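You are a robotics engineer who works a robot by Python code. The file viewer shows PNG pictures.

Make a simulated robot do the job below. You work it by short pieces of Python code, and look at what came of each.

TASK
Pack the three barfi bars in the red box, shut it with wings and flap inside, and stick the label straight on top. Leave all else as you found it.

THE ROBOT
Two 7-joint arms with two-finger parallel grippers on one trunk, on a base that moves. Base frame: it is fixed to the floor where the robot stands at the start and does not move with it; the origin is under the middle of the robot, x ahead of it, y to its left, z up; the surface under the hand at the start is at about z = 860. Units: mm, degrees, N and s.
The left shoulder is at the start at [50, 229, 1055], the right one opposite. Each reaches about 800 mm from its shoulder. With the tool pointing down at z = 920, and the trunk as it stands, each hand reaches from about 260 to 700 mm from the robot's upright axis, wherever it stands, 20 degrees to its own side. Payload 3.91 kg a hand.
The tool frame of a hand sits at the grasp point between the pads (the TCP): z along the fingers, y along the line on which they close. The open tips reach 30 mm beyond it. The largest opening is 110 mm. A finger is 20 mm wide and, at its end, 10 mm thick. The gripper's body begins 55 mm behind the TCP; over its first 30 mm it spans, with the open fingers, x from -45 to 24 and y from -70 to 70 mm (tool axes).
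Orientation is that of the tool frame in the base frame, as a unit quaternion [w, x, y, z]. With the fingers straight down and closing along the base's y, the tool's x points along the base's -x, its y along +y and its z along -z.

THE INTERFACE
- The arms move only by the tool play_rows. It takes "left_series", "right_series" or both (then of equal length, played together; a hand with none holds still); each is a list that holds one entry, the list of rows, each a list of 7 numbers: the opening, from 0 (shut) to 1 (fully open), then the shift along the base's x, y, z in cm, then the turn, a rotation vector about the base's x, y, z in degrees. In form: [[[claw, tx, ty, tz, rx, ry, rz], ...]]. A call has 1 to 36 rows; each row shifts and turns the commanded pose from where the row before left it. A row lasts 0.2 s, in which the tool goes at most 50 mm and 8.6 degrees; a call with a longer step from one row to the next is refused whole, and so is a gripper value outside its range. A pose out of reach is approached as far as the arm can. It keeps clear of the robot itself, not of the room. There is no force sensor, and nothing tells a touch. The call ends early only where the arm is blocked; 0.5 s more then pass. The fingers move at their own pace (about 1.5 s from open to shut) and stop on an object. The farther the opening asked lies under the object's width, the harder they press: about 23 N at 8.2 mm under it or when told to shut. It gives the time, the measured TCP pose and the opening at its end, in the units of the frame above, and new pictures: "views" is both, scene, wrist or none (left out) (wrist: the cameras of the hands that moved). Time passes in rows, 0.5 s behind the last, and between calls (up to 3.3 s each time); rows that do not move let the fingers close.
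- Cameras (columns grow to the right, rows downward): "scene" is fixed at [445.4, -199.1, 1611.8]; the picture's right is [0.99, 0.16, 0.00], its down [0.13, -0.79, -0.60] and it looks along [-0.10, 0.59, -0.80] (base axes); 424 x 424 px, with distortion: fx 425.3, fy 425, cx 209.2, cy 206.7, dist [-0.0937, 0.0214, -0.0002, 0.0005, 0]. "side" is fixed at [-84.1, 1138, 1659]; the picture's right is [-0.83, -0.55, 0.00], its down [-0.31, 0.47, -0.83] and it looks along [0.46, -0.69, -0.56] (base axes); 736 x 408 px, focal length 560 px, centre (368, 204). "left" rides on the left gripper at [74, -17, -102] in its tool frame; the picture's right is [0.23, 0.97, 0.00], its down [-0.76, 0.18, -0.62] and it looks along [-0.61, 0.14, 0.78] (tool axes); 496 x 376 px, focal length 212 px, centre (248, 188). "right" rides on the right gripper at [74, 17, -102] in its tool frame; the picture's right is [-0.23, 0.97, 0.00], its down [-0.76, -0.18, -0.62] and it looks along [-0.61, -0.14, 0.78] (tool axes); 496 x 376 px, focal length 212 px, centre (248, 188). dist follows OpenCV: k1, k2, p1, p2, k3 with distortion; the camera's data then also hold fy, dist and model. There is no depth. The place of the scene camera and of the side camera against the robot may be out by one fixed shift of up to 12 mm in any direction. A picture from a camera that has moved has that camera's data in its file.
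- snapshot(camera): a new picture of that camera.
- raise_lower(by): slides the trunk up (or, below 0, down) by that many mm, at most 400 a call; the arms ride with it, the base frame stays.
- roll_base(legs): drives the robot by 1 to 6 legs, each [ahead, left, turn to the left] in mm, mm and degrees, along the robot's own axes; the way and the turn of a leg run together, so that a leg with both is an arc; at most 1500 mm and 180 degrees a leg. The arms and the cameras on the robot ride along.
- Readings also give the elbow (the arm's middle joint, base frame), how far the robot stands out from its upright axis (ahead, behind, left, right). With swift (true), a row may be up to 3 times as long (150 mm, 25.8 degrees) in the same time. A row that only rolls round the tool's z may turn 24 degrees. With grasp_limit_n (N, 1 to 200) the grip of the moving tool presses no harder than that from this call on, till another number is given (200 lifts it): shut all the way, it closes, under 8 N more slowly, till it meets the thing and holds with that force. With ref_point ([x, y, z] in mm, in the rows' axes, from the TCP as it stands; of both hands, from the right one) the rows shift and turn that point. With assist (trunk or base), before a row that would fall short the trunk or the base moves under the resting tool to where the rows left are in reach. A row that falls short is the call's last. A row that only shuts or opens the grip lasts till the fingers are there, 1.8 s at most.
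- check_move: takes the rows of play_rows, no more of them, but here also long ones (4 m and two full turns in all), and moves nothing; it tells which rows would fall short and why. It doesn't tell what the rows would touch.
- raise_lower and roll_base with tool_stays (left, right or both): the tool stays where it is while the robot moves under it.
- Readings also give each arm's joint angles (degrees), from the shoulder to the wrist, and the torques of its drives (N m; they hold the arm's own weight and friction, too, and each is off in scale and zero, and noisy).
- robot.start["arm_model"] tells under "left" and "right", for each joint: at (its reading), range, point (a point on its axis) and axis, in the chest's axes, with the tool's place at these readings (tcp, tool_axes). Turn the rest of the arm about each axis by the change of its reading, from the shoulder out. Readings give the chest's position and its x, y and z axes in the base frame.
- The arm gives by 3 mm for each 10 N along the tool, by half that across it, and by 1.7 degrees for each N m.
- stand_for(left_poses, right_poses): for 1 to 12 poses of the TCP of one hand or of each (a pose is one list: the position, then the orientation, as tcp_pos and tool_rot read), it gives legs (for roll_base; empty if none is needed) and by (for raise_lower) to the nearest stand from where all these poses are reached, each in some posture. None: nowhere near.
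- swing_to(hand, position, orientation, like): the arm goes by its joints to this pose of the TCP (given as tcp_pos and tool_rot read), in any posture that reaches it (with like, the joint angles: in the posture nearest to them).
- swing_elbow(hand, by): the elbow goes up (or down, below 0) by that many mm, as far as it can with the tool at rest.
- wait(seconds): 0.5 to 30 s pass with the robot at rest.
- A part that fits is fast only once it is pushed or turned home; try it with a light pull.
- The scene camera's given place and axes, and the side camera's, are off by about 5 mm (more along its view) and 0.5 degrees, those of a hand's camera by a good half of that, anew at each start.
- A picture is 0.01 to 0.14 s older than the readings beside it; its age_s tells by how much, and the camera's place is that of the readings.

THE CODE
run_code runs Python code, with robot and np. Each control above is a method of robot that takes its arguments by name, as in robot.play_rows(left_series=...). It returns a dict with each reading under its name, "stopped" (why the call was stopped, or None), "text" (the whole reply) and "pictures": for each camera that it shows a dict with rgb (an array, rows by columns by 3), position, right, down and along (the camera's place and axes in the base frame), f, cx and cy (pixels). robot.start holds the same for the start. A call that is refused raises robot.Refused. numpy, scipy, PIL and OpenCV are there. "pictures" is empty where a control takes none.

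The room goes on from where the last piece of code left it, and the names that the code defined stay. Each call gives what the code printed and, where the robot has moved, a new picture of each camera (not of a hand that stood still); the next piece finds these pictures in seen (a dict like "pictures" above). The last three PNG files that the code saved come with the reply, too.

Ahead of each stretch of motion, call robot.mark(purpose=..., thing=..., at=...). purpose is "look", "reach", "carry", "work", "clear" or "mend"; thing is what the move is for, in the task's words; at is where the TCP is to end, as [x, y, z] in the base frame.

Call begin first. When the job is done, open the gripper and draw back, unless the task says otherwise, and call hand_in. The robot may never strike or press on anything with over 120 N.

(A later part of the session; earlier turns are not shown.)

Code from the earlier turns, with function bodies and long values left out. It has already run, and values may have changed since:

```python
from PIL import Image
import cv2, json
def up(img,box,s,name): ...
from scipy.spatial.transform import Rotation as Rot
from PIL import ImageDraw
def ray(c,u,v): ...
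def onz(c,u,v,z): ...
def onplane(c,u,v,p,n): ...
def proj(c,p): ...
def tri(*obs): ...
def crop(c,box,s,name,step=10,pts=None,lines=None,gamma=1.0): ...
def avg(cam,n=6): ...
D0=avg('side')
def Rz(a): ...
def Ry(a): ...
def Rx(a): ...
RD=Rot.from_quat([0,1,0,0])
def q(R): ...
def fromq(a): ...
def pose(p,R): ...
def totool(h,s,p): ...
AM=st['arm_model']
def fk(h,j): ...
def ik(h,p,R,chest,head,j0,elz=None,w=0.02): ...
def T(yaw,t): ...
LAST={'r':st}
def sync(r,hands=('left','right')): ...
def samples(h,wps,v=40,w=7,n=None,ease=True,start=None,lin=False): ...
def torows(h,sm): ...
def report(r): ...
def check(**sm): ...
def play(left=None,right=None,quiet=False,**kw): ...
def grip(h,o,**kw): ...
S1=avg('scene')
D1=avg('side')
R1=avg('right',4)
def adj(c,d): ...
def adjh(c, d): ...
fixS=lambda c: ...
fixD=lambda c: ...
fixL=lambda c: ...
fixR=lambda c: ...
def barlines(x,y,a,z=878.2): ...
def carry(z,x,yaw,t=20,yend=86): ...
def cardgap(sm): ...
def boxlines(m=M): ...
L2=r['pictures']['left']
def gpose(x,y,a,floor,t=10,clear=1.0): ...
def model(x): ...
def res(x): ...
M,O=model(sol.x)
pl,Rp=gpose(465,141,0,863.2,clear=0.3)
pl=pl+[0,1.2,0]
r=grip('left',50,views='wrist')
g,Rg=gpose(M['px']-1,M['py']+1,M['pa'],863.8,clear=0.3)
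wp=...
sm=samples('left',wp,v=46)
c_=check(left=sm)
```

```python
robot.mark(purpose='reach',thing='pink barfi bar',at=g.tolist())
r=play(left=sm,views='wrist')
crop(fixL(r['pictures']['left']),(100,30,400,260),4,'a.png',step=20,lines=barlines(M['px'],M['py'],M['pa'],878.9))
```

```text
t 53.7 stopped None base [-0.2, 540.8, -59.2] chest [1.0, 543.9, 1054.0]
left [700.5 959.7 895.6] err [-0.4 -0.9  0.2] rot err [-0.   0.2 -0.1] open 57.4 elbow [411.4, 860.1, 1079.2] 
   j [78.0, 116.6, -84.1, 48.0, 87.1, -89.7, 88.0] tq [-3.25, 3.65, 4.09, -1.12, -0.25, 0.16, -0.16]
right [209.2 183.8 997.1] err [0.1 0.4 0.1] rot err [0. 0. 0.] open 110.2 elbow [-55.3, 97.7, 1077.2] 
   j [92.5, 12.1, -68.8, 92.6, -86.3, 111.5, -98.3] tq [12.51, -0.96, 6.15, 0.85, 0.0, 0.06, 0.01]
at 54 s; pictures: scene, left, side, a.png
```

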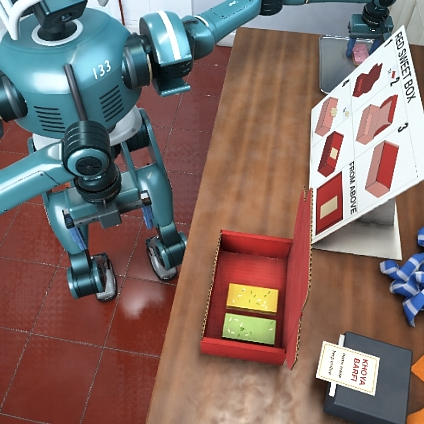

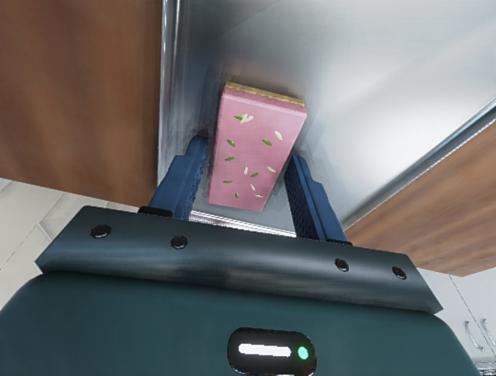

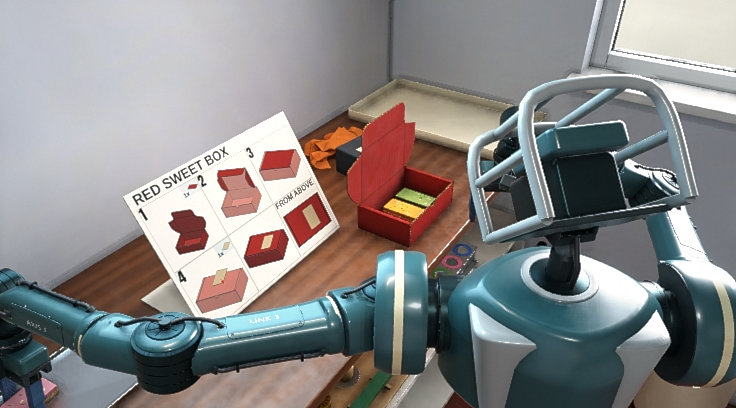

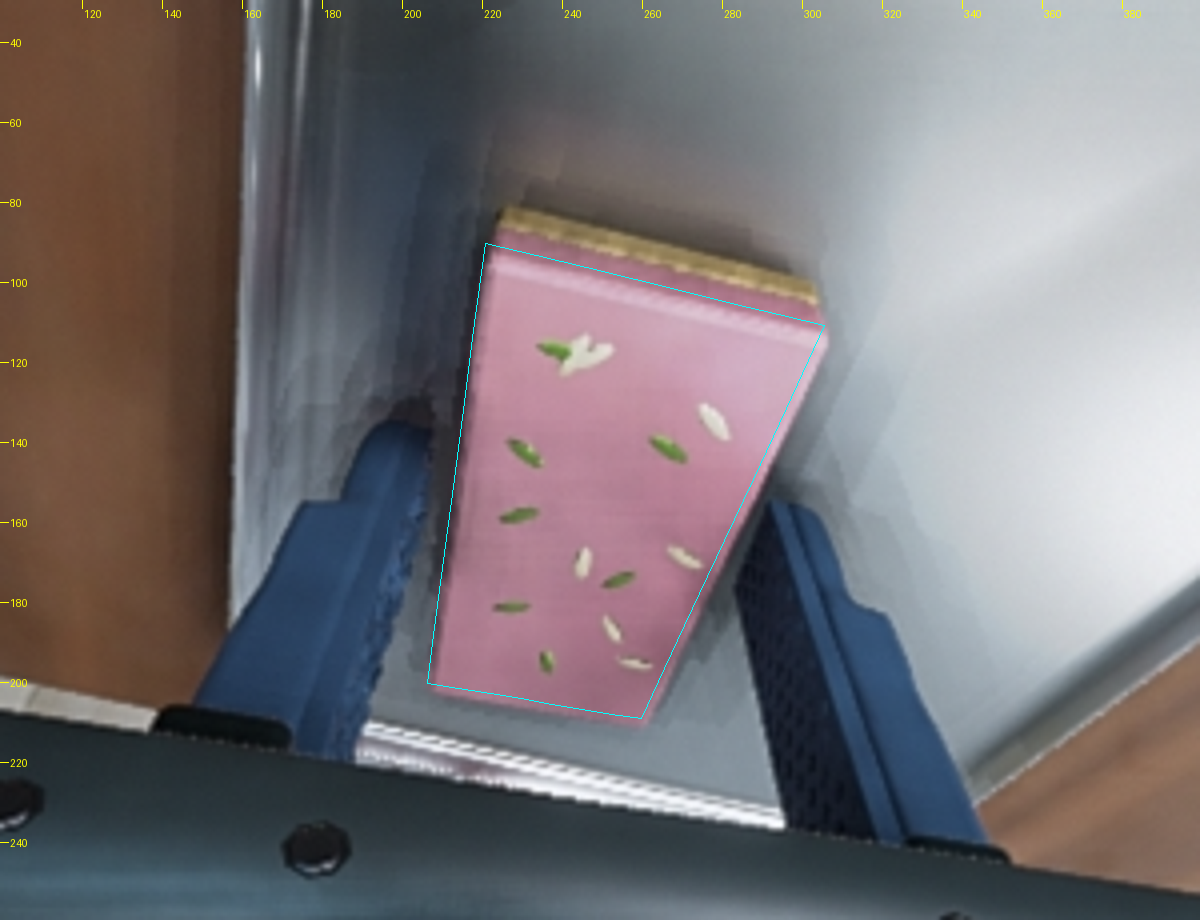

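```python
r=grip('left',0,views='none')
pl,Rp=gpose(465,198.7,0,863.2,clear=0.3)
robot.mark(purpose='carry',thing='pink barfi bar',at=pl.tolist())
wp=[(g+[-4,-8,38],Rg,0,20),((650,905,948),T(90,10)),((525,745,950),T(60,10)),((498,540,955),T(22,10)),((460,350,968),T(3,10)),((457,225,972),Rp),((457,200,964),Rp,0,20),(pl+[-2,0,50],Rp,0,18)]
sm=samples('left',wp,v=34,w=6); print(len(sm),cardgap(sm)); c_=check(left=sm); print([ (p.round()) for p,_,_ in sm[-7:]])
if 'every row' in c_['text'] and 43<r['left_opening']<47: r=play(left=sm,views='wrist')
crop(fixL(r['pictures']['left']),(0,0,496,270),3,'a.png',step=20,lines=boxlines(M)+barlines(465,142,0,878.3))
```

```text
t 54.8 stopped None base [-0.2, 540.8, -59.2] chest [1.0, 543.8, 1054.0]
left [700.4 959.9 895.7] err [-0.5 -0.7  0.3] rot err [-0.   0.2 -0.1] open 45.6 elbow [409.4, 863.2, 1080.1] 
   j [78.0, 116.6, -84.0, 48.1, 87.1, -89.7, 88.0] tq [-3.49, 2.78, 4.01, -1.0, -0.27, 0.17, -0.13]
right [209.2 183.8 997. ] err [0.1 0.4 0. ] rot err [0. 0. 0.] open 110.2 elbow [-55.3, 97.7, 1077.2] 
   j [92.5, 12.1, -68.8, 92.6, -86.3, 111.5, -98.3] tq [11.98, -0.29, 6.04, 0.78, -0.01, 0.06, -0.01]
30 33.4271536699265
every row is in reach
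[array([459., 319., 969.]), array([458., 282., 971.]), array([457., 249., 972.]), array([457., 222., 972.]), array([457., 201., 966.]), array([458., 199., 954.]), array([459., 199., 945.])]
t 61.2 stopped None base [-0.2, 540.8, -59.2] chest [1.1, 543.8, 1054.4]
left [458.3 198.6 944.5] err [-0.5 -0.1 -0.3] rot err [-0.   0.   0.1] open 45.6 elbow [503.3, 487.7, 1094.4] 
   j [98.4, 38.2, -88.3, 87.1, 86.6, -100.4, 107.7] tq [15.0, -0.29, 5.61, -0.95, -0.21, 0.08, -0.19]
right [209.3 183.8 997. ] err [0.2 0.4 0. ] rot err [0. 0. 0.] open 110.2 elbow [-53.9, 97.9, 1073.2] 
   j [92.0, 11.9, -68.2, 92.7, -86.9, 112.1, -98.3] tq [11.88, 0.21, 6.15, 0.81, -0.04, 0.05, 0.04]
at 61 s; pictures: scene, left, side, a.png
```

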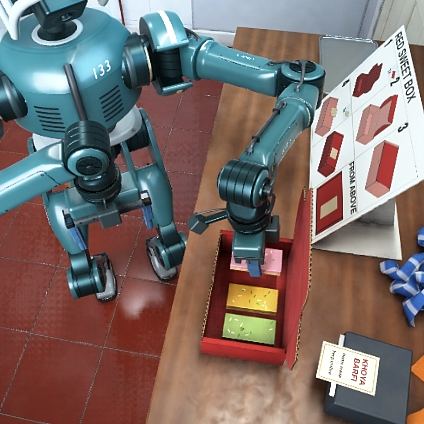

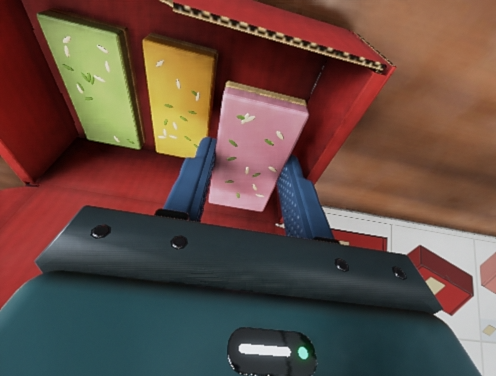

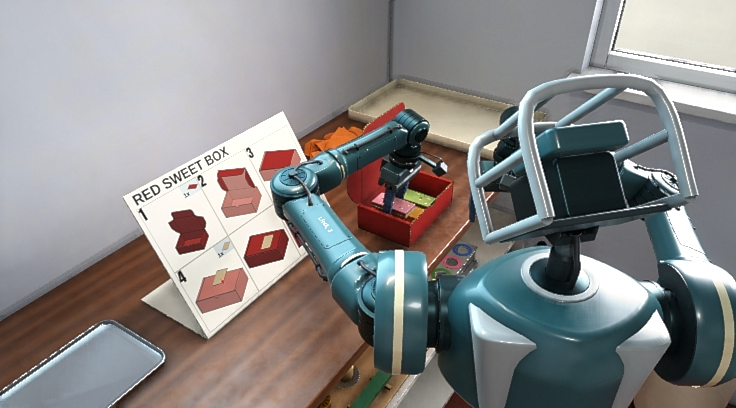

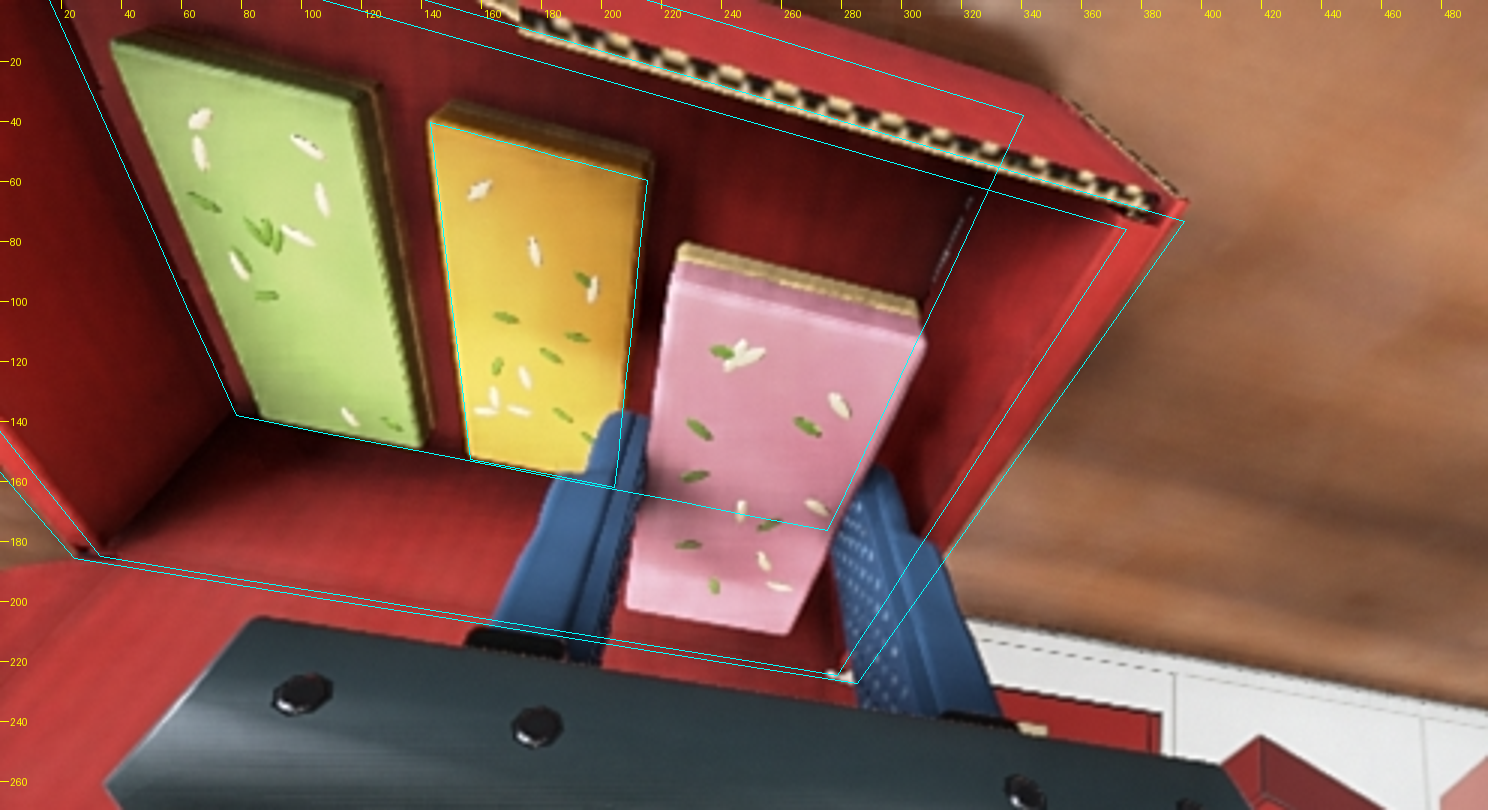

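```python
r=play(left=samples('left',[(pl+[0,0.5,12],Rp,0),(pl+[0,-0.5,0.3],Rp,0,10)],v=16),views='none')
robot.mark(purpose='clear',thing='pink barfi bar',at=[445,205,985])
r=grip('left',50,views='wrist')
crop(fixL(r['pictures']['left']),(0,0,496,270),3,'a.png',step=20,lines=boxlines(M))
```

```text
t 62.9 stopped None base [-0.2, 540.8, -59.2] chest [1.0, 543.8, 1054.4]
left [460.5 197.8 895.1] err [-0.3 -0.4  0. ] rot err [-0.   0.   0.1] open 45.6 elbow [507.0, 490.6, 1066.6] 
   j [93.3, 38.8, -89.6, 88.1, 83.0, -95.8, 108.5] tq [15.21, -1.22, 5.62, -0.88, -0.35, 0.13, -0.19]
right [209.2 183.8 997. ] err [0.1 0.4 0. ] rot err [0. 0. 0.] open 110.2 elbow [-53.9, 97.9, 1073.2] 
   j [92.0, 11.9, -68.2, 92.6, -86.8, 112.1, -98.3] tq [12.48, -0.42, 6.11, 0.95, -0.02, 0.03, -0.02]
t 63.4 stopped None base [-0.2, 540.8, -59.2] chest [1.0, 543.8, 1054.4]
left [460.4 197.7 895.1] err [-0.4 -0.5  0. ] rot err [-0.   0.   0.1] open 50.5 elbow [506.5, 488.9, 1069.4] 
   j [93.3, 38.8, -89.7, 88.1, 82.9, -95.7, 108.5] tq [15.14, -0.43, 5.27, -0.37, -0.26, 0.05, -0.08]
right [209.2 183.8 997. ] err [0.1 0.4 0. ] rot err [0. 0. 0.] open 110.2 elbow [-53.9, 97.9, 1073.2] 
   j [92.0, 11.9, -68.2, 92.6, -86.9, 112.1, -98.3] tq [12.52, -0.36, 6.15, 1.0, -0.01, 0.05, 0.04]
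at 63 s; pictures: scene, left, side, a.png
```

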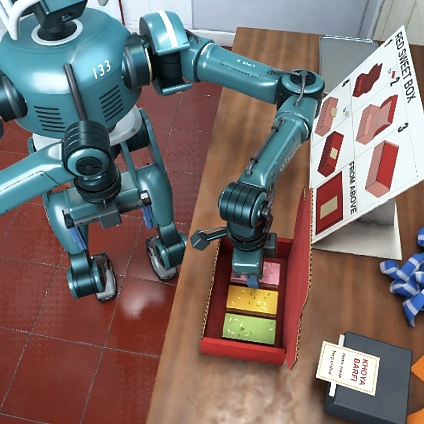

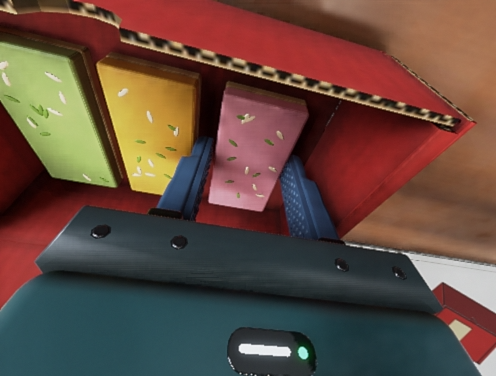

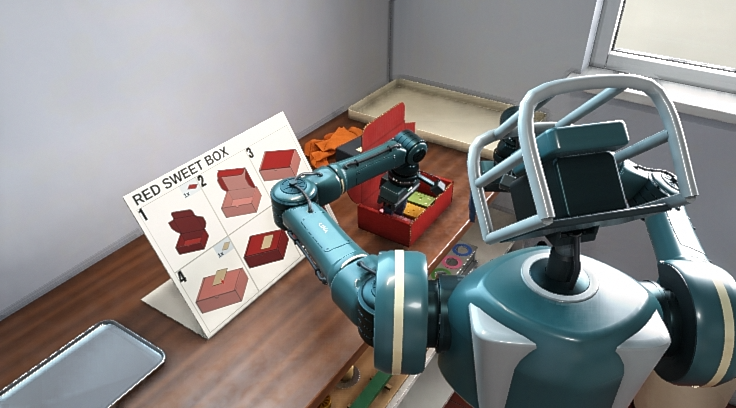

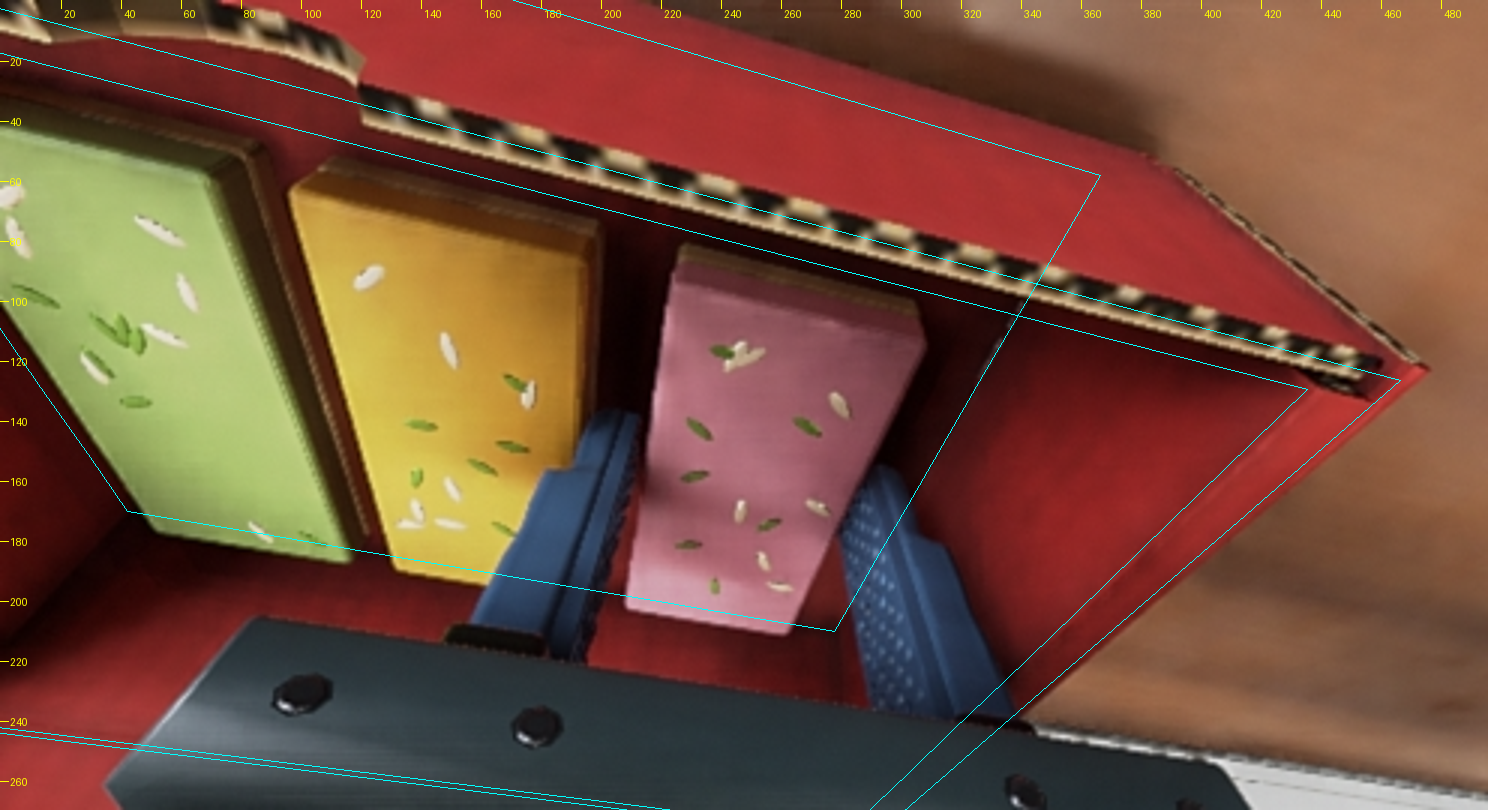

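```python
d=fixD(D1); s=fixS(S1)
# rectify the lid plane from the side camera
X0=526.5
ys=np.arange(-30,315,0.25); zs=np.arange(1130,900,-0.25)
YY,ZZ=np.meshgrid(ys,zs); Pq=np.stack([X0+(ZZ-925)*0.014,YY,ZZ],-1)-d['position']
U=d['cx']+d['f']*(Pq@d['right'])/(Pq@d['along']); V=d['cy']+d['f']*(Pq@d['down'])/(Pq@d['along'])
im=Image.fromarray(cv2.remap(D1['rgb'],U.astype('f4'),V.astype('f4'),cv2.INTER_CUBIC)); dr=ImageDraw.Draw(im)
for y in range(-20,315,20): dr.line([((y+30)*4,0),((y+30)*4,im.height)],fill=(255,255,255) if y%100==0 else (120,120,120)); dr.text(((y+30)*4+2,2),str(y),fill=(0,0,255))
for z in range(905,1130,20): dr.line([(0,(1130-z)*4),(im.width,(1130-z)*4)],fill=(120,120,120)); dr.text((2,(1130-z)*4),str(z-925),fill=(0,0,255))
im.save('a.png')
print('label corner',tri((s,379.5,357.3),(d,355.2,149)),'block',tri((s,412,350.5),(d,335.3,147.8)))
l=fixL(L2); print('wing crease R',onplane(l,190,180,[526.5,0,0],[1,0,0]),onplane(l,181,216,[526.5,0,0],[1,0,0]),'L',onplane(l,373,215,[526.5,0,0],[1,0,0]),onplane(l,380,248,[526.5,0,0],[1,0,0]))
print('edge R',[onplane(l,*p,[526.5,0,0],[1,0,0]) for p in [(193,177),(180,177),(165,181),(150,190),(127,209)]])
crop(l,(100,150,450,300),4,'b.png',gamma=.7)
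```

```text
label corner (array([675. ,  44.4, 934.2]), [0.1, 0.1]) block (array([728.4,  63.4, 931.3]), [1.2, 1.2])
wing crease R [526.5  43.3 932.4] [526.5  43.8 969.9] L [526.5 240.4 935. ] [526.5 238.8 971.2]
edge R [array([526.5,  45.3, 928.4]), array([526.5,  33.6, 931.1]), array([526.5,  21.7, 938.3]), array([526.5,  11.9, 950.1]), array([526.5,  -0.1, 971.1])]
at 63 s; pictures: a.png, b.png
```

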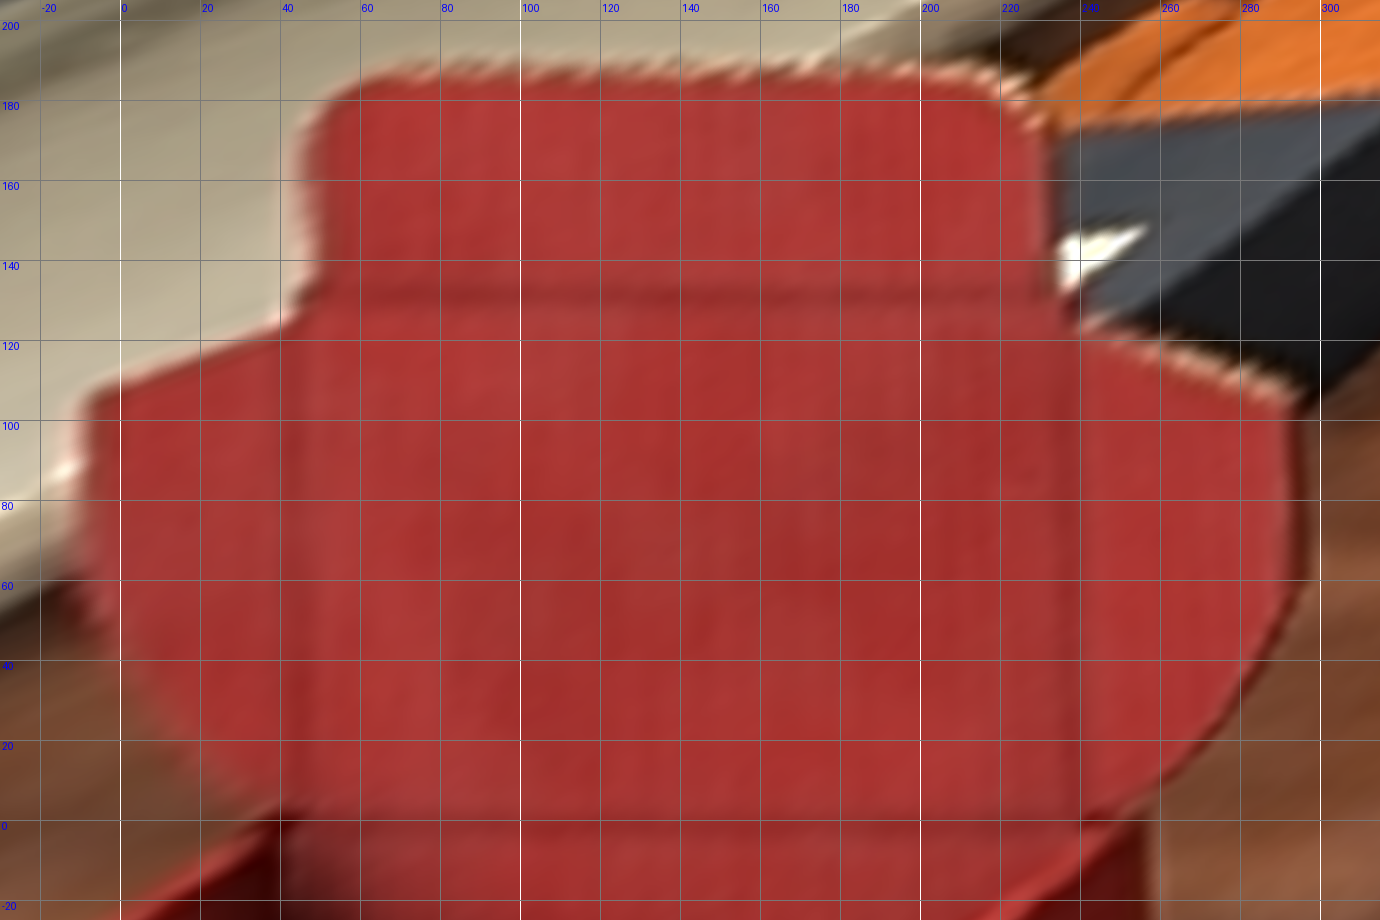

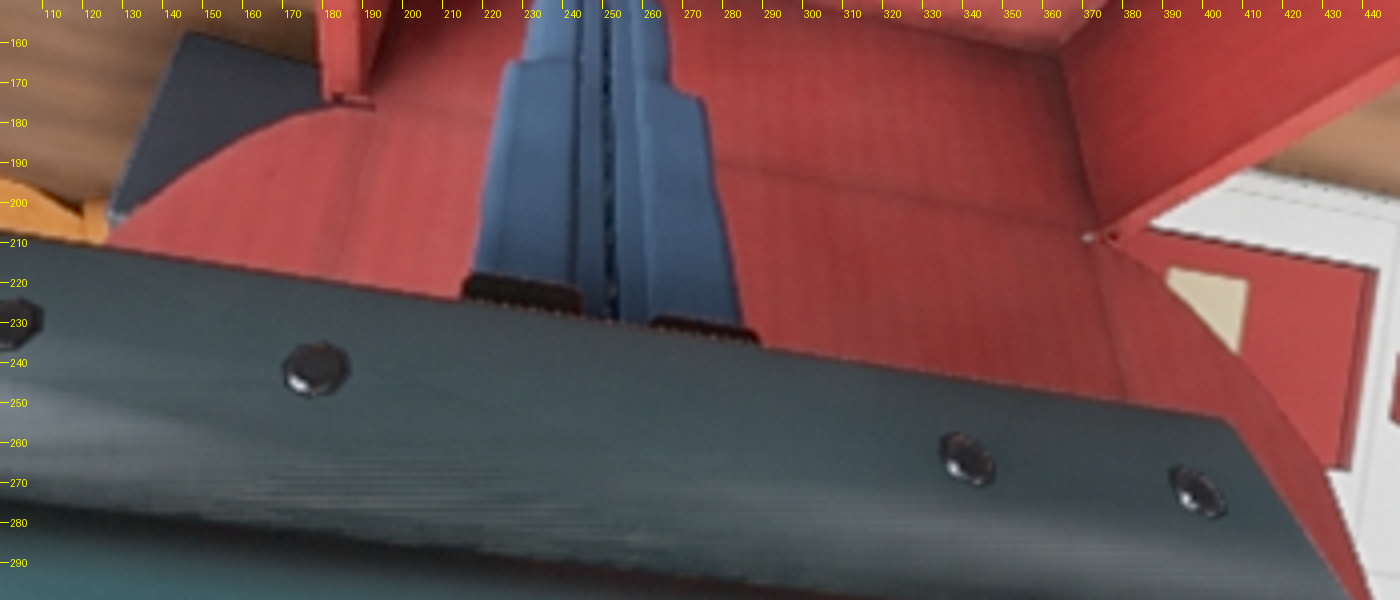

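```python
print('bin lid',tri((fixR(R1),88,168),(fixD(D0),708,345)),'base',onz(fixR(R1),125,135,0),onz(fixR(R1),112,112,0),onz(fixR(R1),148,140,0))
HX,HZ,BY,HW=527.5,925.5,140.6,97.3
def lidf(th): t=np.radians(th); return np.array([-np.cos(t),0,np.sin(t)]),np.array([-np.sin(t),0,-np.cos(t)])
def wing(side,th,ph,back=0,s=80,w=42,a=45):
    sh,m=lidf(th); p=np.radians(ph); d=np.array([0,side*np.cos(p),0])+m*np.sin(p)
    R=Ry(th-90)*Rz(side*(ph-90))*T(0,a)
    return np.array([HX,BY+side*HW,HZ])+s*sh+w*d-(20+back)*R.apply([0,0,1]),R
for bx,cz in ((-70,1055),(-50,1055),(-70,1100)):
    j=AM['left']['at']; print(bx,cz)
    for th,ph,b in [(91,0,50),(91,0,0),(91,30,0),(91,60,0),(91,93,0),(70,93,0),(50,93,0),(50,93,70)]:
        p,R=wing(1,th,ph,b); j,e,el=ik('left',p,R,np.array([bx,141,cz]),0,j,elz=1040); print('  ',th,ph,b,p,e,j.round(),el.round(),'wrist',(p-190*R.apply([0,0,1])).round())
```

```text
bin lid (array([-310.4, -444.1,  323.1]), [4.9, 4.9]) base [-297.2 -444.1    0. ] [-354.7 -328.9    0. ] [-175.7 -437.5    0. ]
-70 1055
   91 0 50 [ 529.8  329.4 1055. ] 0.0 [  86.   25.  -40.   47.   96. -106.  -62.] [ 267.  489. 1050.] wrist [ 532.  464. 1189.]
   91 0 0 [ 529.1  294.  1019.6] 0.0 [ 83.  27. -49.  53. 103. -97. -59.] [ 264.  495. 1035.] wrist [ 531.  428. 1154.]
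   91 30 0 [ 501.1  286.5 1020.1] 0.0 [ 83.  43. -61.  87.  98. -72. -17.] [ 217.  570. 1036.] wrist [ 436.  403. 1156.]
   91 60 0 [ 480.5  266.  1020.5] 0.0 [ 84.  43. -64. 105.  70. -74.  31.] [ 219.  568. 1040.] wrist [ 367.  333. 1157.]
   91 93 0 [ 473.1  235.  1020.6] 0.0 [  86.   27.  -66.  105.   48. -100.   68.] [ 264.  495. 1041.] wrist [ 341.  228. 1157.]
   70 93 0 [442.6 235.  994.8] 0.0 [ 86.  34. -81. 124.  25. -95.  85.] [ 248.  525. 1038.] wrist [ 271.  228. 1075.]
   50 93 0 [424.  235.  961.6] 0.0 [  87.   33. -104.  128.   -5.  -98.  103.] [ 250.  522. 1037.] wrist [235. 228. 978.]
   50 93 70 [354.4 232.4 967.7] 0.0 [  88.   29. -106.  140.   -5. -113.  105.] [ 259.  506. 1039.] wrist [165. 225. 984.]
-50 1055
   91 0 50 [ 529.8  329.4 1055. ] 0.0 [  84.   30.  -44.   56.  103. -103.  -57.] [ 275.  515. 1043.] wrist [ 532.  464. 1189.]
   91 0 0 [ 529.1  294.  1019.6] 0.0 [ 83.  32. -55.  62. 109. -93. -56.] [ 271.  520. 1035.] wrist [ 531.  428. 1154.]
   91 30 0 [ 501.1  286.5 1020.1] 0.0 [ 83.  46. -62.  93.  98. -70. -15.] [ 226.  582. 1038.] wrist [ 436.  403. 1156.]
   91 60 0 [ 480.5  266.  1020.5] 0.0 [ 84.  45. -63. 110.  70. -75.  34.] [ 232.  576. 1040.] wrist [ 367.  333. 1157.]
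   91 93 0 [ 473.1  235.  1020.6] 0.0 [  86.   28.  -65.  110.   49. -103.   71.] [ 282.  499. 1041.] wrist [ 341.  228. 1157.]
   70 93 0 [442.6 235.  994.8] 0.0 [ 86.  34. -81. 127.  25. -98.  87.] [ 268.  526. 1038.] wrist [ 271.  228. 1075.]
   50 93 0 [424.  235.  961.6] 0.0 [  87.   33. -105.  132.   -5. -102.  104.] [ 271.  520. 1038.] wrist [235. 228. 978.]
   50 93 70 [354.4 232.4 967.7] 0.5 [  72.   30.  -94.  143.  -16. -115.   89.] [264. 509. 968.] wrist [165. 225. 984.]
-70 1100
   91 0 50 [ 529.8  329.4 1055. ] 0.0 [  78.   25.  -33.   51.   91. -105.  -63.] [ 264.  489. 1057.] wrist [ 532.  464. 1189.]
   91 0 0 [ 529.1  294.  1019.6] 0.0 [ 74.  24. -39.  56.  93. -98. -61.] [ 261.  487. 1037.] wrist [ 531.  428. 1154.]
   91 30 0 [ 501.1  286.5 1020.1] 0.0 [ 71.  42. -52.  90.  90. -73. -19.] [ 213.  564. 1035.] wrist [ 436.  403. 1156.]
   91 60 0 [ 480.5  266.  1020.5] 0.0 [ 73.  42. -57. 108.  62. -75.  29.] [ 215.  564. 1039.] wrist [ 367.  333. 1157.]
   91 93 0 [ 473.1  235.  1020.6] 0.0 [  76.   27.  -63.  108.   40. -100.   67.] [ 259.  492. 1040.] wrist [ 341.  228. 1157.]
   70 93 0 [442.6 235.  994.8] 0.0 [ 76.  34. -80. 123.  16. -94.  84.] [ 242.  525. 1038.] wrist [ 271.  228. 1075.]
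   50 93 0 [424.  235.  961.6] 0.0 [  78.   33. -103.  125.  -14.  -96.  103.] [ 243.  523. 1037.] wrist [235. 228. 978.]
   50 93 70 [354.4 232.4 967.7] 0.0 [  79.   30. -109.  137.  -16. -111.  104.] [ 251.  508. 1039.] wrist [165. 225. 984.]
at 63 s; pictures: none, as the robot has not moved
```

```python
NB=np.array([-85,141,0.]); cb=np.array([-0.2,540.8,0]); ch=-59.3
pL,RL=wing(1,91,0,70); pL=pL+[-25,0,0]
pR,RR=wing(-1,91,0,75); pR=pR+[-25,0,0]
pRc=cb+Rz(ch).apply(pR-NB); RRc=Rz(ch)*RR; print(pL,pR,pRc)
sl=samples('left',[(pl+[-1,-0.5,22],Rp,50,20),(pl+[-3,0,70],Rp,50,33),((445,235,1005),T(-15,15),36),((455,310,1050),T(-60,33)),(pL,RL)],v=42,w=7.5)
sr=samples('right',[(pRc,RRc,36)],v=40,w=7.5)
n=max(len(sl),len(sr)); print(len(sl),len(sr))
sr=samples('right',[(pRc,RRc,36)],n=n) 
sl=sl+[sl[-1]]*(n-len(sl))
check(left=sl,right=sr)
chord=Rz(-ch).apply(NB-cb); th=np.radians(-ch); leg=Rz(ch/2).apply(chord)/(np.sin(th/2)/(th/2)); print(leg)
```

```text
[ 505.   343.5 1069.1] [ 505.1  -65.9 1072.7] [ 123.2  -72.2 1072.7]
17 15
right hand would fall short: row 10, 11, 12, 13, 14, 15, 16, 17 (row 10: joint 7 at its end (1 is at the shoulder); short by 11.0 mm and 4.0 degrees; another posture of the arm reaches the last pose; with assist the robot looks for a place from which the rows are in reach)
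[ 129.8 -407.3    0. ]
at 63 s; pictures: scene, side
```

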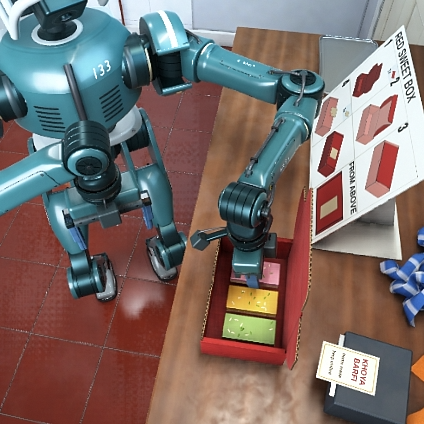

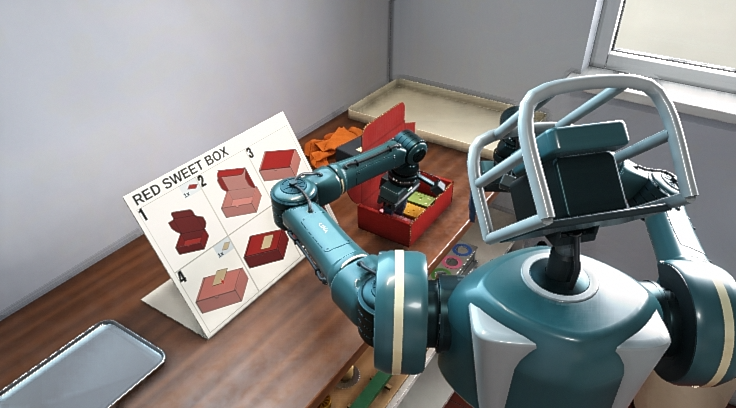

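```python
ZF=Rot.from_euler('z',180,degrees=True)
def side_tool(yaw,t,cam=-1):  # closing in the vertical plane, tool tilted t from straight down toward yaw; camera on right (cam=-1) or left
    return Rz(yaw)*Ry(-t)*Rz(-cam*90)*RD
def seq(flip,cam):
    L=[('w%d_%d'%(th,ph),wing(-1,th,ph,b)[0],wing(-1,th,ph,b)[1]*(ZF if flip else Rot.identity())) for th,ph,b in [(91,0,50),(91,0,0),(91,45,0),(91,93,0),(70,93,0),(50,93,0),(50,93,50)]]
    L+=[('mid',(380,40,1060),Rz(0)*Ry(-45)*Rz(-cam*45 if not flip else -cam*135)*RD),('v0',(435,110,1100),side_tool(0,0,cam)),('v1',(443,110,1045),side_tool(0,0,cam)),('v2',(385,141,965),side_tool(0,42,cam)),('lab0',(520,-20,945),side_tool(32,83,cam)),('lab',(575,5,938),side_tool(32,83,cam)),('put',(400,115,950),side_tool(42,80,cam))]
    return L
for flip,cam,j in [(True,-1,[86,25,-40,47,-84,106,-60]),(False,-1,[86,25,-40,47,96,-106,-60])]:
    print(flip,cam)
    for n_,p,R in seq(flip,cam):
        j,e,el=ik('right',p,R,np.array([-85,141,1055]),0,j,elz=1040); print('  ',n_,np.array(p),e,j.round(),el.round())
```

```text
True -1
   w91_0 [ 529.8  -48.2 1055. ] 0.0 [ 87.  19. -29.  38. -96. 110. -67.] [ 262. -179. 1057.]
   w91_0 [ 529.1  -12.8 1019.6] 0.0 [ 83.  21. -39.  45. -88. 102. -63.] [ 259. -185. 1032.]
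   w91_45 [ 489.5    3.6 1020.3] 0.0 [ 82.  43. -60.  94. -97.  71.   4.] [ 204. -286. 1032.]
   w91_93 [ 473.1   46.2 1020.6] 0.0 [  85.   26.  -65.  102. -133.   99.   66.] [ 251. -209. 1041.]
   w70_93 [442.6  46.2 994.8] 0.0 [  86.   34.  -81.  121. -155.   92.   84.] [ 234. -243. 1038.]
   w50_93 [424.   46.2 961.6] 0.3 [ 121.   14. -138.  126. -164.   91.  140.] [ 233. -150. 1199.]
   w50_93 [374.3  48.1 966. ] 0.3 [ 118.   16. -133.  135. -164.  102.  137.] [ 237. -160. 1186.]
   mid [ 380   40 1060] 0.0 [  87.   29.  -57.  120. -125.  112.  117.] [ 245. -223. 1050.]
   v0 [ 435  110 1100] 0.2 [109.   5. -74.  54. -84. 115. 143.] [ 257.  -95. 1161.]
   v1 [ 443  110 1045] 0.1 [ 99.   6. -67.  60. -94. 115. 145.] [ 271. -102. 1110.]
   v2 [385 141 965] 0.1 [  81.   14.  -72.  112. -136.  107.  172.] [ 268. -145. 1015.]
   lab0 [520 -20 945] 0.2 [  59.   53.  -66.  104. -164.   18.  147.] [ 141. -326.  960.]
   lab [575   5 938] 0.2 [  66.   44.  -73.   90. -164.   14.  148.] [ 185. -288.  965.]
   put [400 115 950] 0.5 [  49.   41.  -59.  126. -164.   40.  138.] [ 155. -280.  902.]
False -1
   w91_0 [ 529.8  -48.2 1055. ] 0.0 [  87.   19.  -29.   38.   84. -110.  -67.] [ 262. -179. 1057.]
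   w91_0 [ 529.1  -12.8 1019.6] 0.0 [  83.   21.  -39.   45.   92. -102.  -63.] [ 259. -185. 1032.]
   w91_45 [ 489.5    3.6 1020.3] 0.0 [ 82.  43. -60.  94.  83. -71.   4.] [ 204. -286. 1032.]
   w91_93 [ 473.1   46.2 1020.6] 0.0 [ 85.  26. -66. 102.  47. -98.  66.] [ 251. -209. 1041.]
   w70_93 [442.6  46.2 994.8] 0.0 [ 86.  34. -81. 121.  25. -92.  84.] [ 234. -243. 1038.]
   w50_93 [424.   46.2 961.6] 0.0 [  87.   33. -103.  126.   -5.  -95.  103.] [ 235. -242. 1037.]
   w50_93 [374.3  48.1 966. ] 0.0 [  88.   32. -105.  135.   -5. -105.  104.] [ 238. -235. 1040.]
   mid [ 380   40 1060] 0.0 [  86.   29.  -57.  120.   54. -113.   26.] [ 245. -222. 1046.]
   v0 [ 435  110 1100] 0.2 [ 109.    5.  -74.   54.   96. -115.  -37.] [ 257.  -95. 1161.]
   v1 [ 443  110 1045] 0.1 [  99.    6.  -67.   60.   86. -115.  -35.] [ 271. -102. 1109.]
   v2 [385 141 965] 0.0 [  86.   16.  -77.  112.   48. -103.   -4.] [ 269. -152. 1040.]
   lab0 [520 -20 945] 0.0 [ 81.  56. -94. 104. -16. -18.  10.] [ 154. -332. 1022.]
   lab [575   5 938] 0.0 [  85.   45. -100.   90.  -26.  -15.   25.] [ 199. -291. 1031.]
   put [400 115 950] 0.0 [  88.   46. -103.  126.   -7.  -38.    5.] [ 194. -297. 1043.]
at 63 s; pictures: none, as the robot has not moved
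```

```python
jt,e,el=ik('right',pR,RR,np.array([-85,141,1055]),0,[87,19,-29,38,84,-110,-67],elz=1060); print(jt,e)
j0=np.array(LAST['r']['right_joint angles'])
for t in np.linspace(0,1,7):
    a,B,pts,_=fk('right',j0+(jt-j0)*t); print(Rz(ch).apply(a)+cb+[0,0,1055], Rz(ch).apply(pts[5])+cb+[0,0,1055])
robot.mark(purpose='reach',thing='left wing of the box',at=pL.tolist())
sl=samples('left',[(pl+[-1,-0.5,22],Rp,50,20),(pl+[-3,0,70],Rp,50,33),((445,235,1005),T(-15,15),36),((455,310,1050),T(-60,33)),(pL,RL)],v=42,w=7.5)
c_=check(left=sl)
if 'every row' in c_['text']: r=play(left=sl,views='none')
```

```text
[  86.3   25.8  -35.    47.6   94.1 -109.8  -60.6] 0.0
[210.  180.9 996.9] [ 210.   181.1 1186.9]
[ 288.3  247.1 1096.9] [ 198.1  122.2 1208.2]
[ 323.7  172.3 1270.7] [ 176.1   62.5 1223.3]
[ 295.8  -28.3 1341.6] [ 144.6    4.2 1231.2]
[ 239.8 -183.9 1246.2] [ 105.1  -50.7 1231.3]
[ 191.8 -177.  1110.8] [  59.2 -100.2 1223.1]
[ 123.2  -72.2 1072.7] [   8.9 -142.8 1207. ]
every row is in reach
t 67.2 stopped None base [-0.2, 540.8, -59.2] chest [1.1, 544.0, 1053.6]
left [ 505.7  344.1 1070.4] err [0.7 0.6 1.3] rot err [0.  0.3 0.1] open 36.2 elbow [502.8, 745.0, 1066.2] 
   j [102.4, 87.5, -72.0, 117.7, 103.9, -71.3, 4.1] tq [7.24, -2.82, 4.9, -1.67, -0.17, 0.75, -0.11]
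right [209.2 183.9 997.1] err [0.1 0.5 0.1] rot err [0. 0. 0.] open 110.2 elbow [-55.2, 94.9, 1069.1] 
   j [92.0, 11.9, -68.1, 92.6, -86.8, 112.1, -98.3] tq [12.26, -0.67, 6.27, 0.87, -0.06, 0.01, -0.02]
at 67 s; pictures: scene, left, side
```

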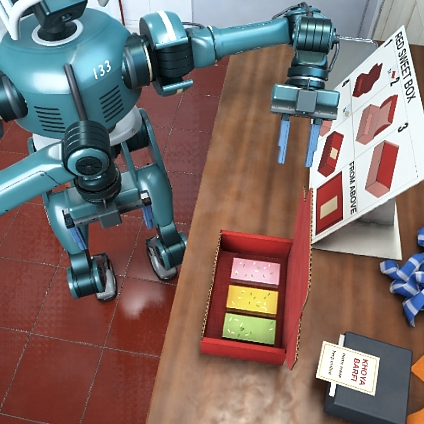

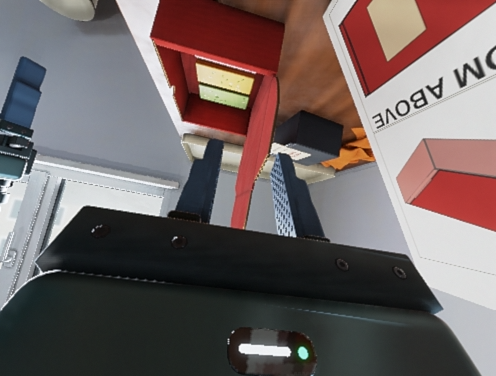

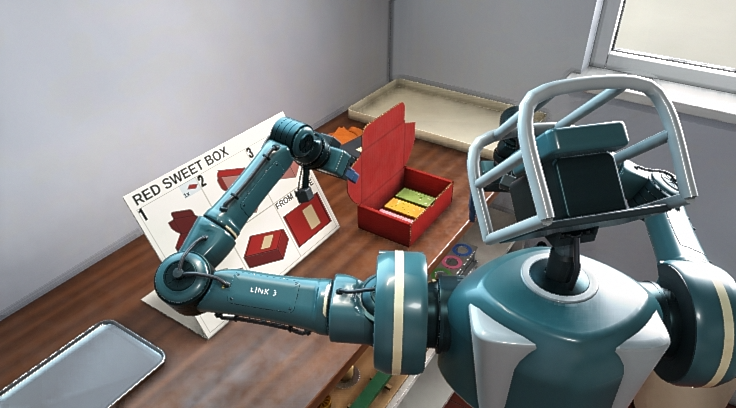

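```python
robot.mark(purpose='reach',thing='right wing of the box',at=pR.tolist())
try:
    r=robot.swing_to(hand='right',position=pRc.tolist(),orientation=[float(x) for x in q(RRc)],like=[float(x) for x in jt]); sync(r,['right']); report(r)
except robot.Refused as e: print('refused',e)
```

```text
t 73.0 stopped None base [-0.2, 540.8, -59.2] chest [0.9, 543.8, 1053.6]
left [ 505.3  343.9 1070.5] err [0.3 0.4 1.4] rot err [0.  0.3 0.3] open 36.2 elbow [502.8, 745.0, 1066.2] 
   j [102.3, 87.4, -71.8, 117.8, 103.7, -71.4, 4.4] tq [6.73, -2.57, 4.46, -1.69, -0.18, 0.83, -0.12]
right [ 123.5  -71.7 1072.3] err [0. 0. 0.] rot err [0. 0. 0.] open 110.2 elbow [-140.8, 77.6, 1061.6] 
   j [88.6, 27.2, -41.7, 46.1, 99.6, -107.5, -61.8] tq [15.16, -0.78, 3.52, 3.14, 0.52, 0.25, 0.0]
at 73 s; pictures: scene, right, side
```

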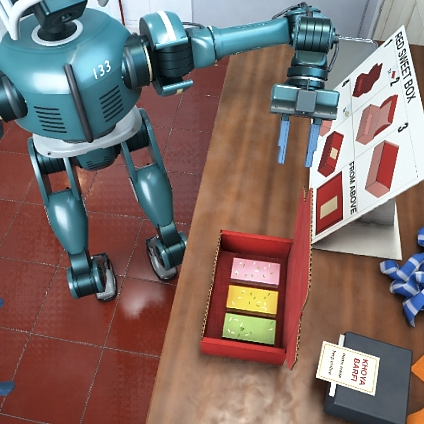

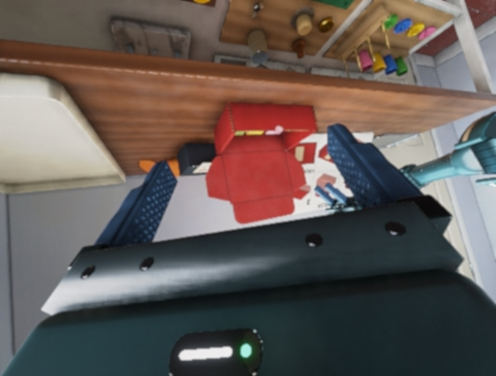

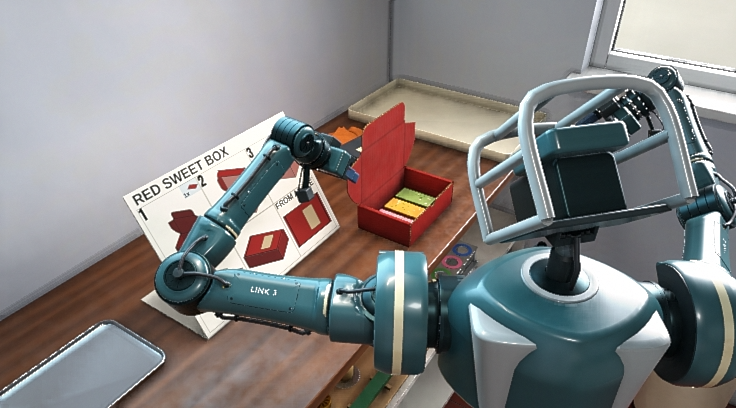

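```python
robot.mark(purpose='reach',thing='wings of the box',at=pR.tolist())
r=robot.roll_base(legs=[[float(leg[0]),float(leg[1]),59.3]],tool_stays='left'); sync(r); report(r)
```

```text
t 82.0 stopped None base [-83.7, 145.4, -0.5] chest [-83.9, 144.3, 1053.1]
left [ 507.2  342.6 1071. ] err [0. 0. 0.] rot err [0. 0. 0.] open 36.2 elbow [232.0, 528.2, 1105.0] 
   j [99.5, 34.1, -74.8, 48.3, 126.0, -95.4, -64.5] tq [16.51, -0.55, 4.31, 0.53, 0.52, 0.52, -0.09]
right [ 507.   -67.  1072.6] err [0. 0. 0.] rot err [0. 0. 0.] open 110.2 elbow [243.9, -215.8, 1060.9] 
   j [88.9, 27.0, -41.8, 45.7, 99.5, -107.6, -61.9] tq [14.86, -0.37, 4.03, 3.72, 0.55, 0.33, -0.03]
at 82 s; pictures: scene, right, side
```

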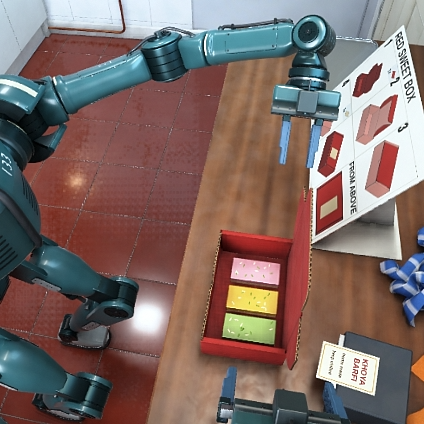

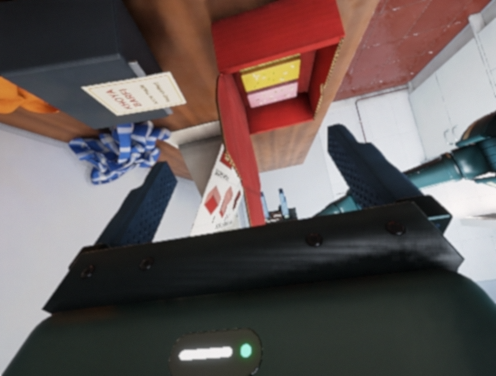

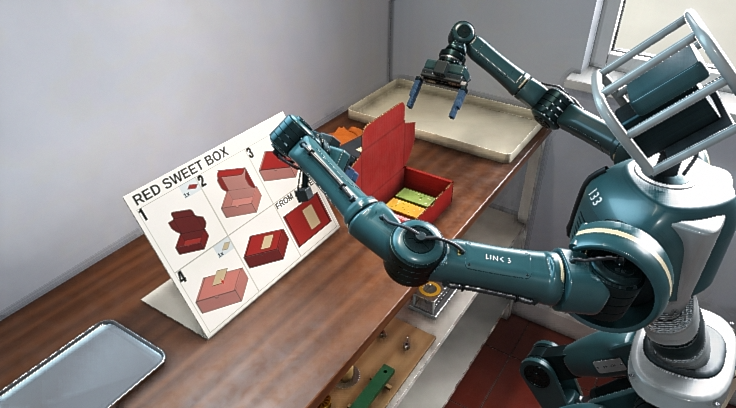

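```python
M['bx']=387.8; M['D']=141.5; M['by']=140.6; M['H']=65
def lidlines(th=91,pl_=0,pr_=0,ps=0,dx=0,dy=0):
    sh,m=lidf(th); H=np.array([HX+dx,BY+dy,HZ]); Y=np.array([0,1.,0]); out=[[H-HW*Y,H-HW*Y+132*sh,H+HW*Y+132*sh,H+HW*Y,H-HW*Y]]
    for side,ph in((1,pl_),(-1,pr_)):
        p=np.radians(ph); d=side*Y*np.cos(p)+m*np.sin(p)
        out.append([H+side*HW*Y+s*sh+w*d for s,w in [(3,0),(6,10),(13,22),(25,33),(46,46),(62,53),(80,54),(106,54),(124,0)]])
    p=np.radians(ps); f=sh*np.cos(p)+m*np.sin(p)
    out.append([H+132*sh+y*Y+r*f for y,r in [(-94,0),(-94,38),(-88,50),(-76,55),(76,55),(88,50),(94,38),(94,0)]])
    return out
L5=avg('left',3);R5=avg('right',3);S5=avg('scene',4);D5=avg('side',4)
crop(fixL(L5),(120,0,380,240),5,'a.png',step=20,lines=boxlines(M)[:1]+lidlines(),gamma=.75)
crop(fixR(R5),(60,0,360,240),4.5,'b.png',step=20,lines=boxlines(M)[:1]+lidlines(),gamma=.75)
crop(fixS(S5),(190,175,330,380),6,'c.png',gamma=.8,lines=boxlines(M)[:1]+lidlines())
```

```text
at 82 s; pictures: a.png, b.png, c.png
```

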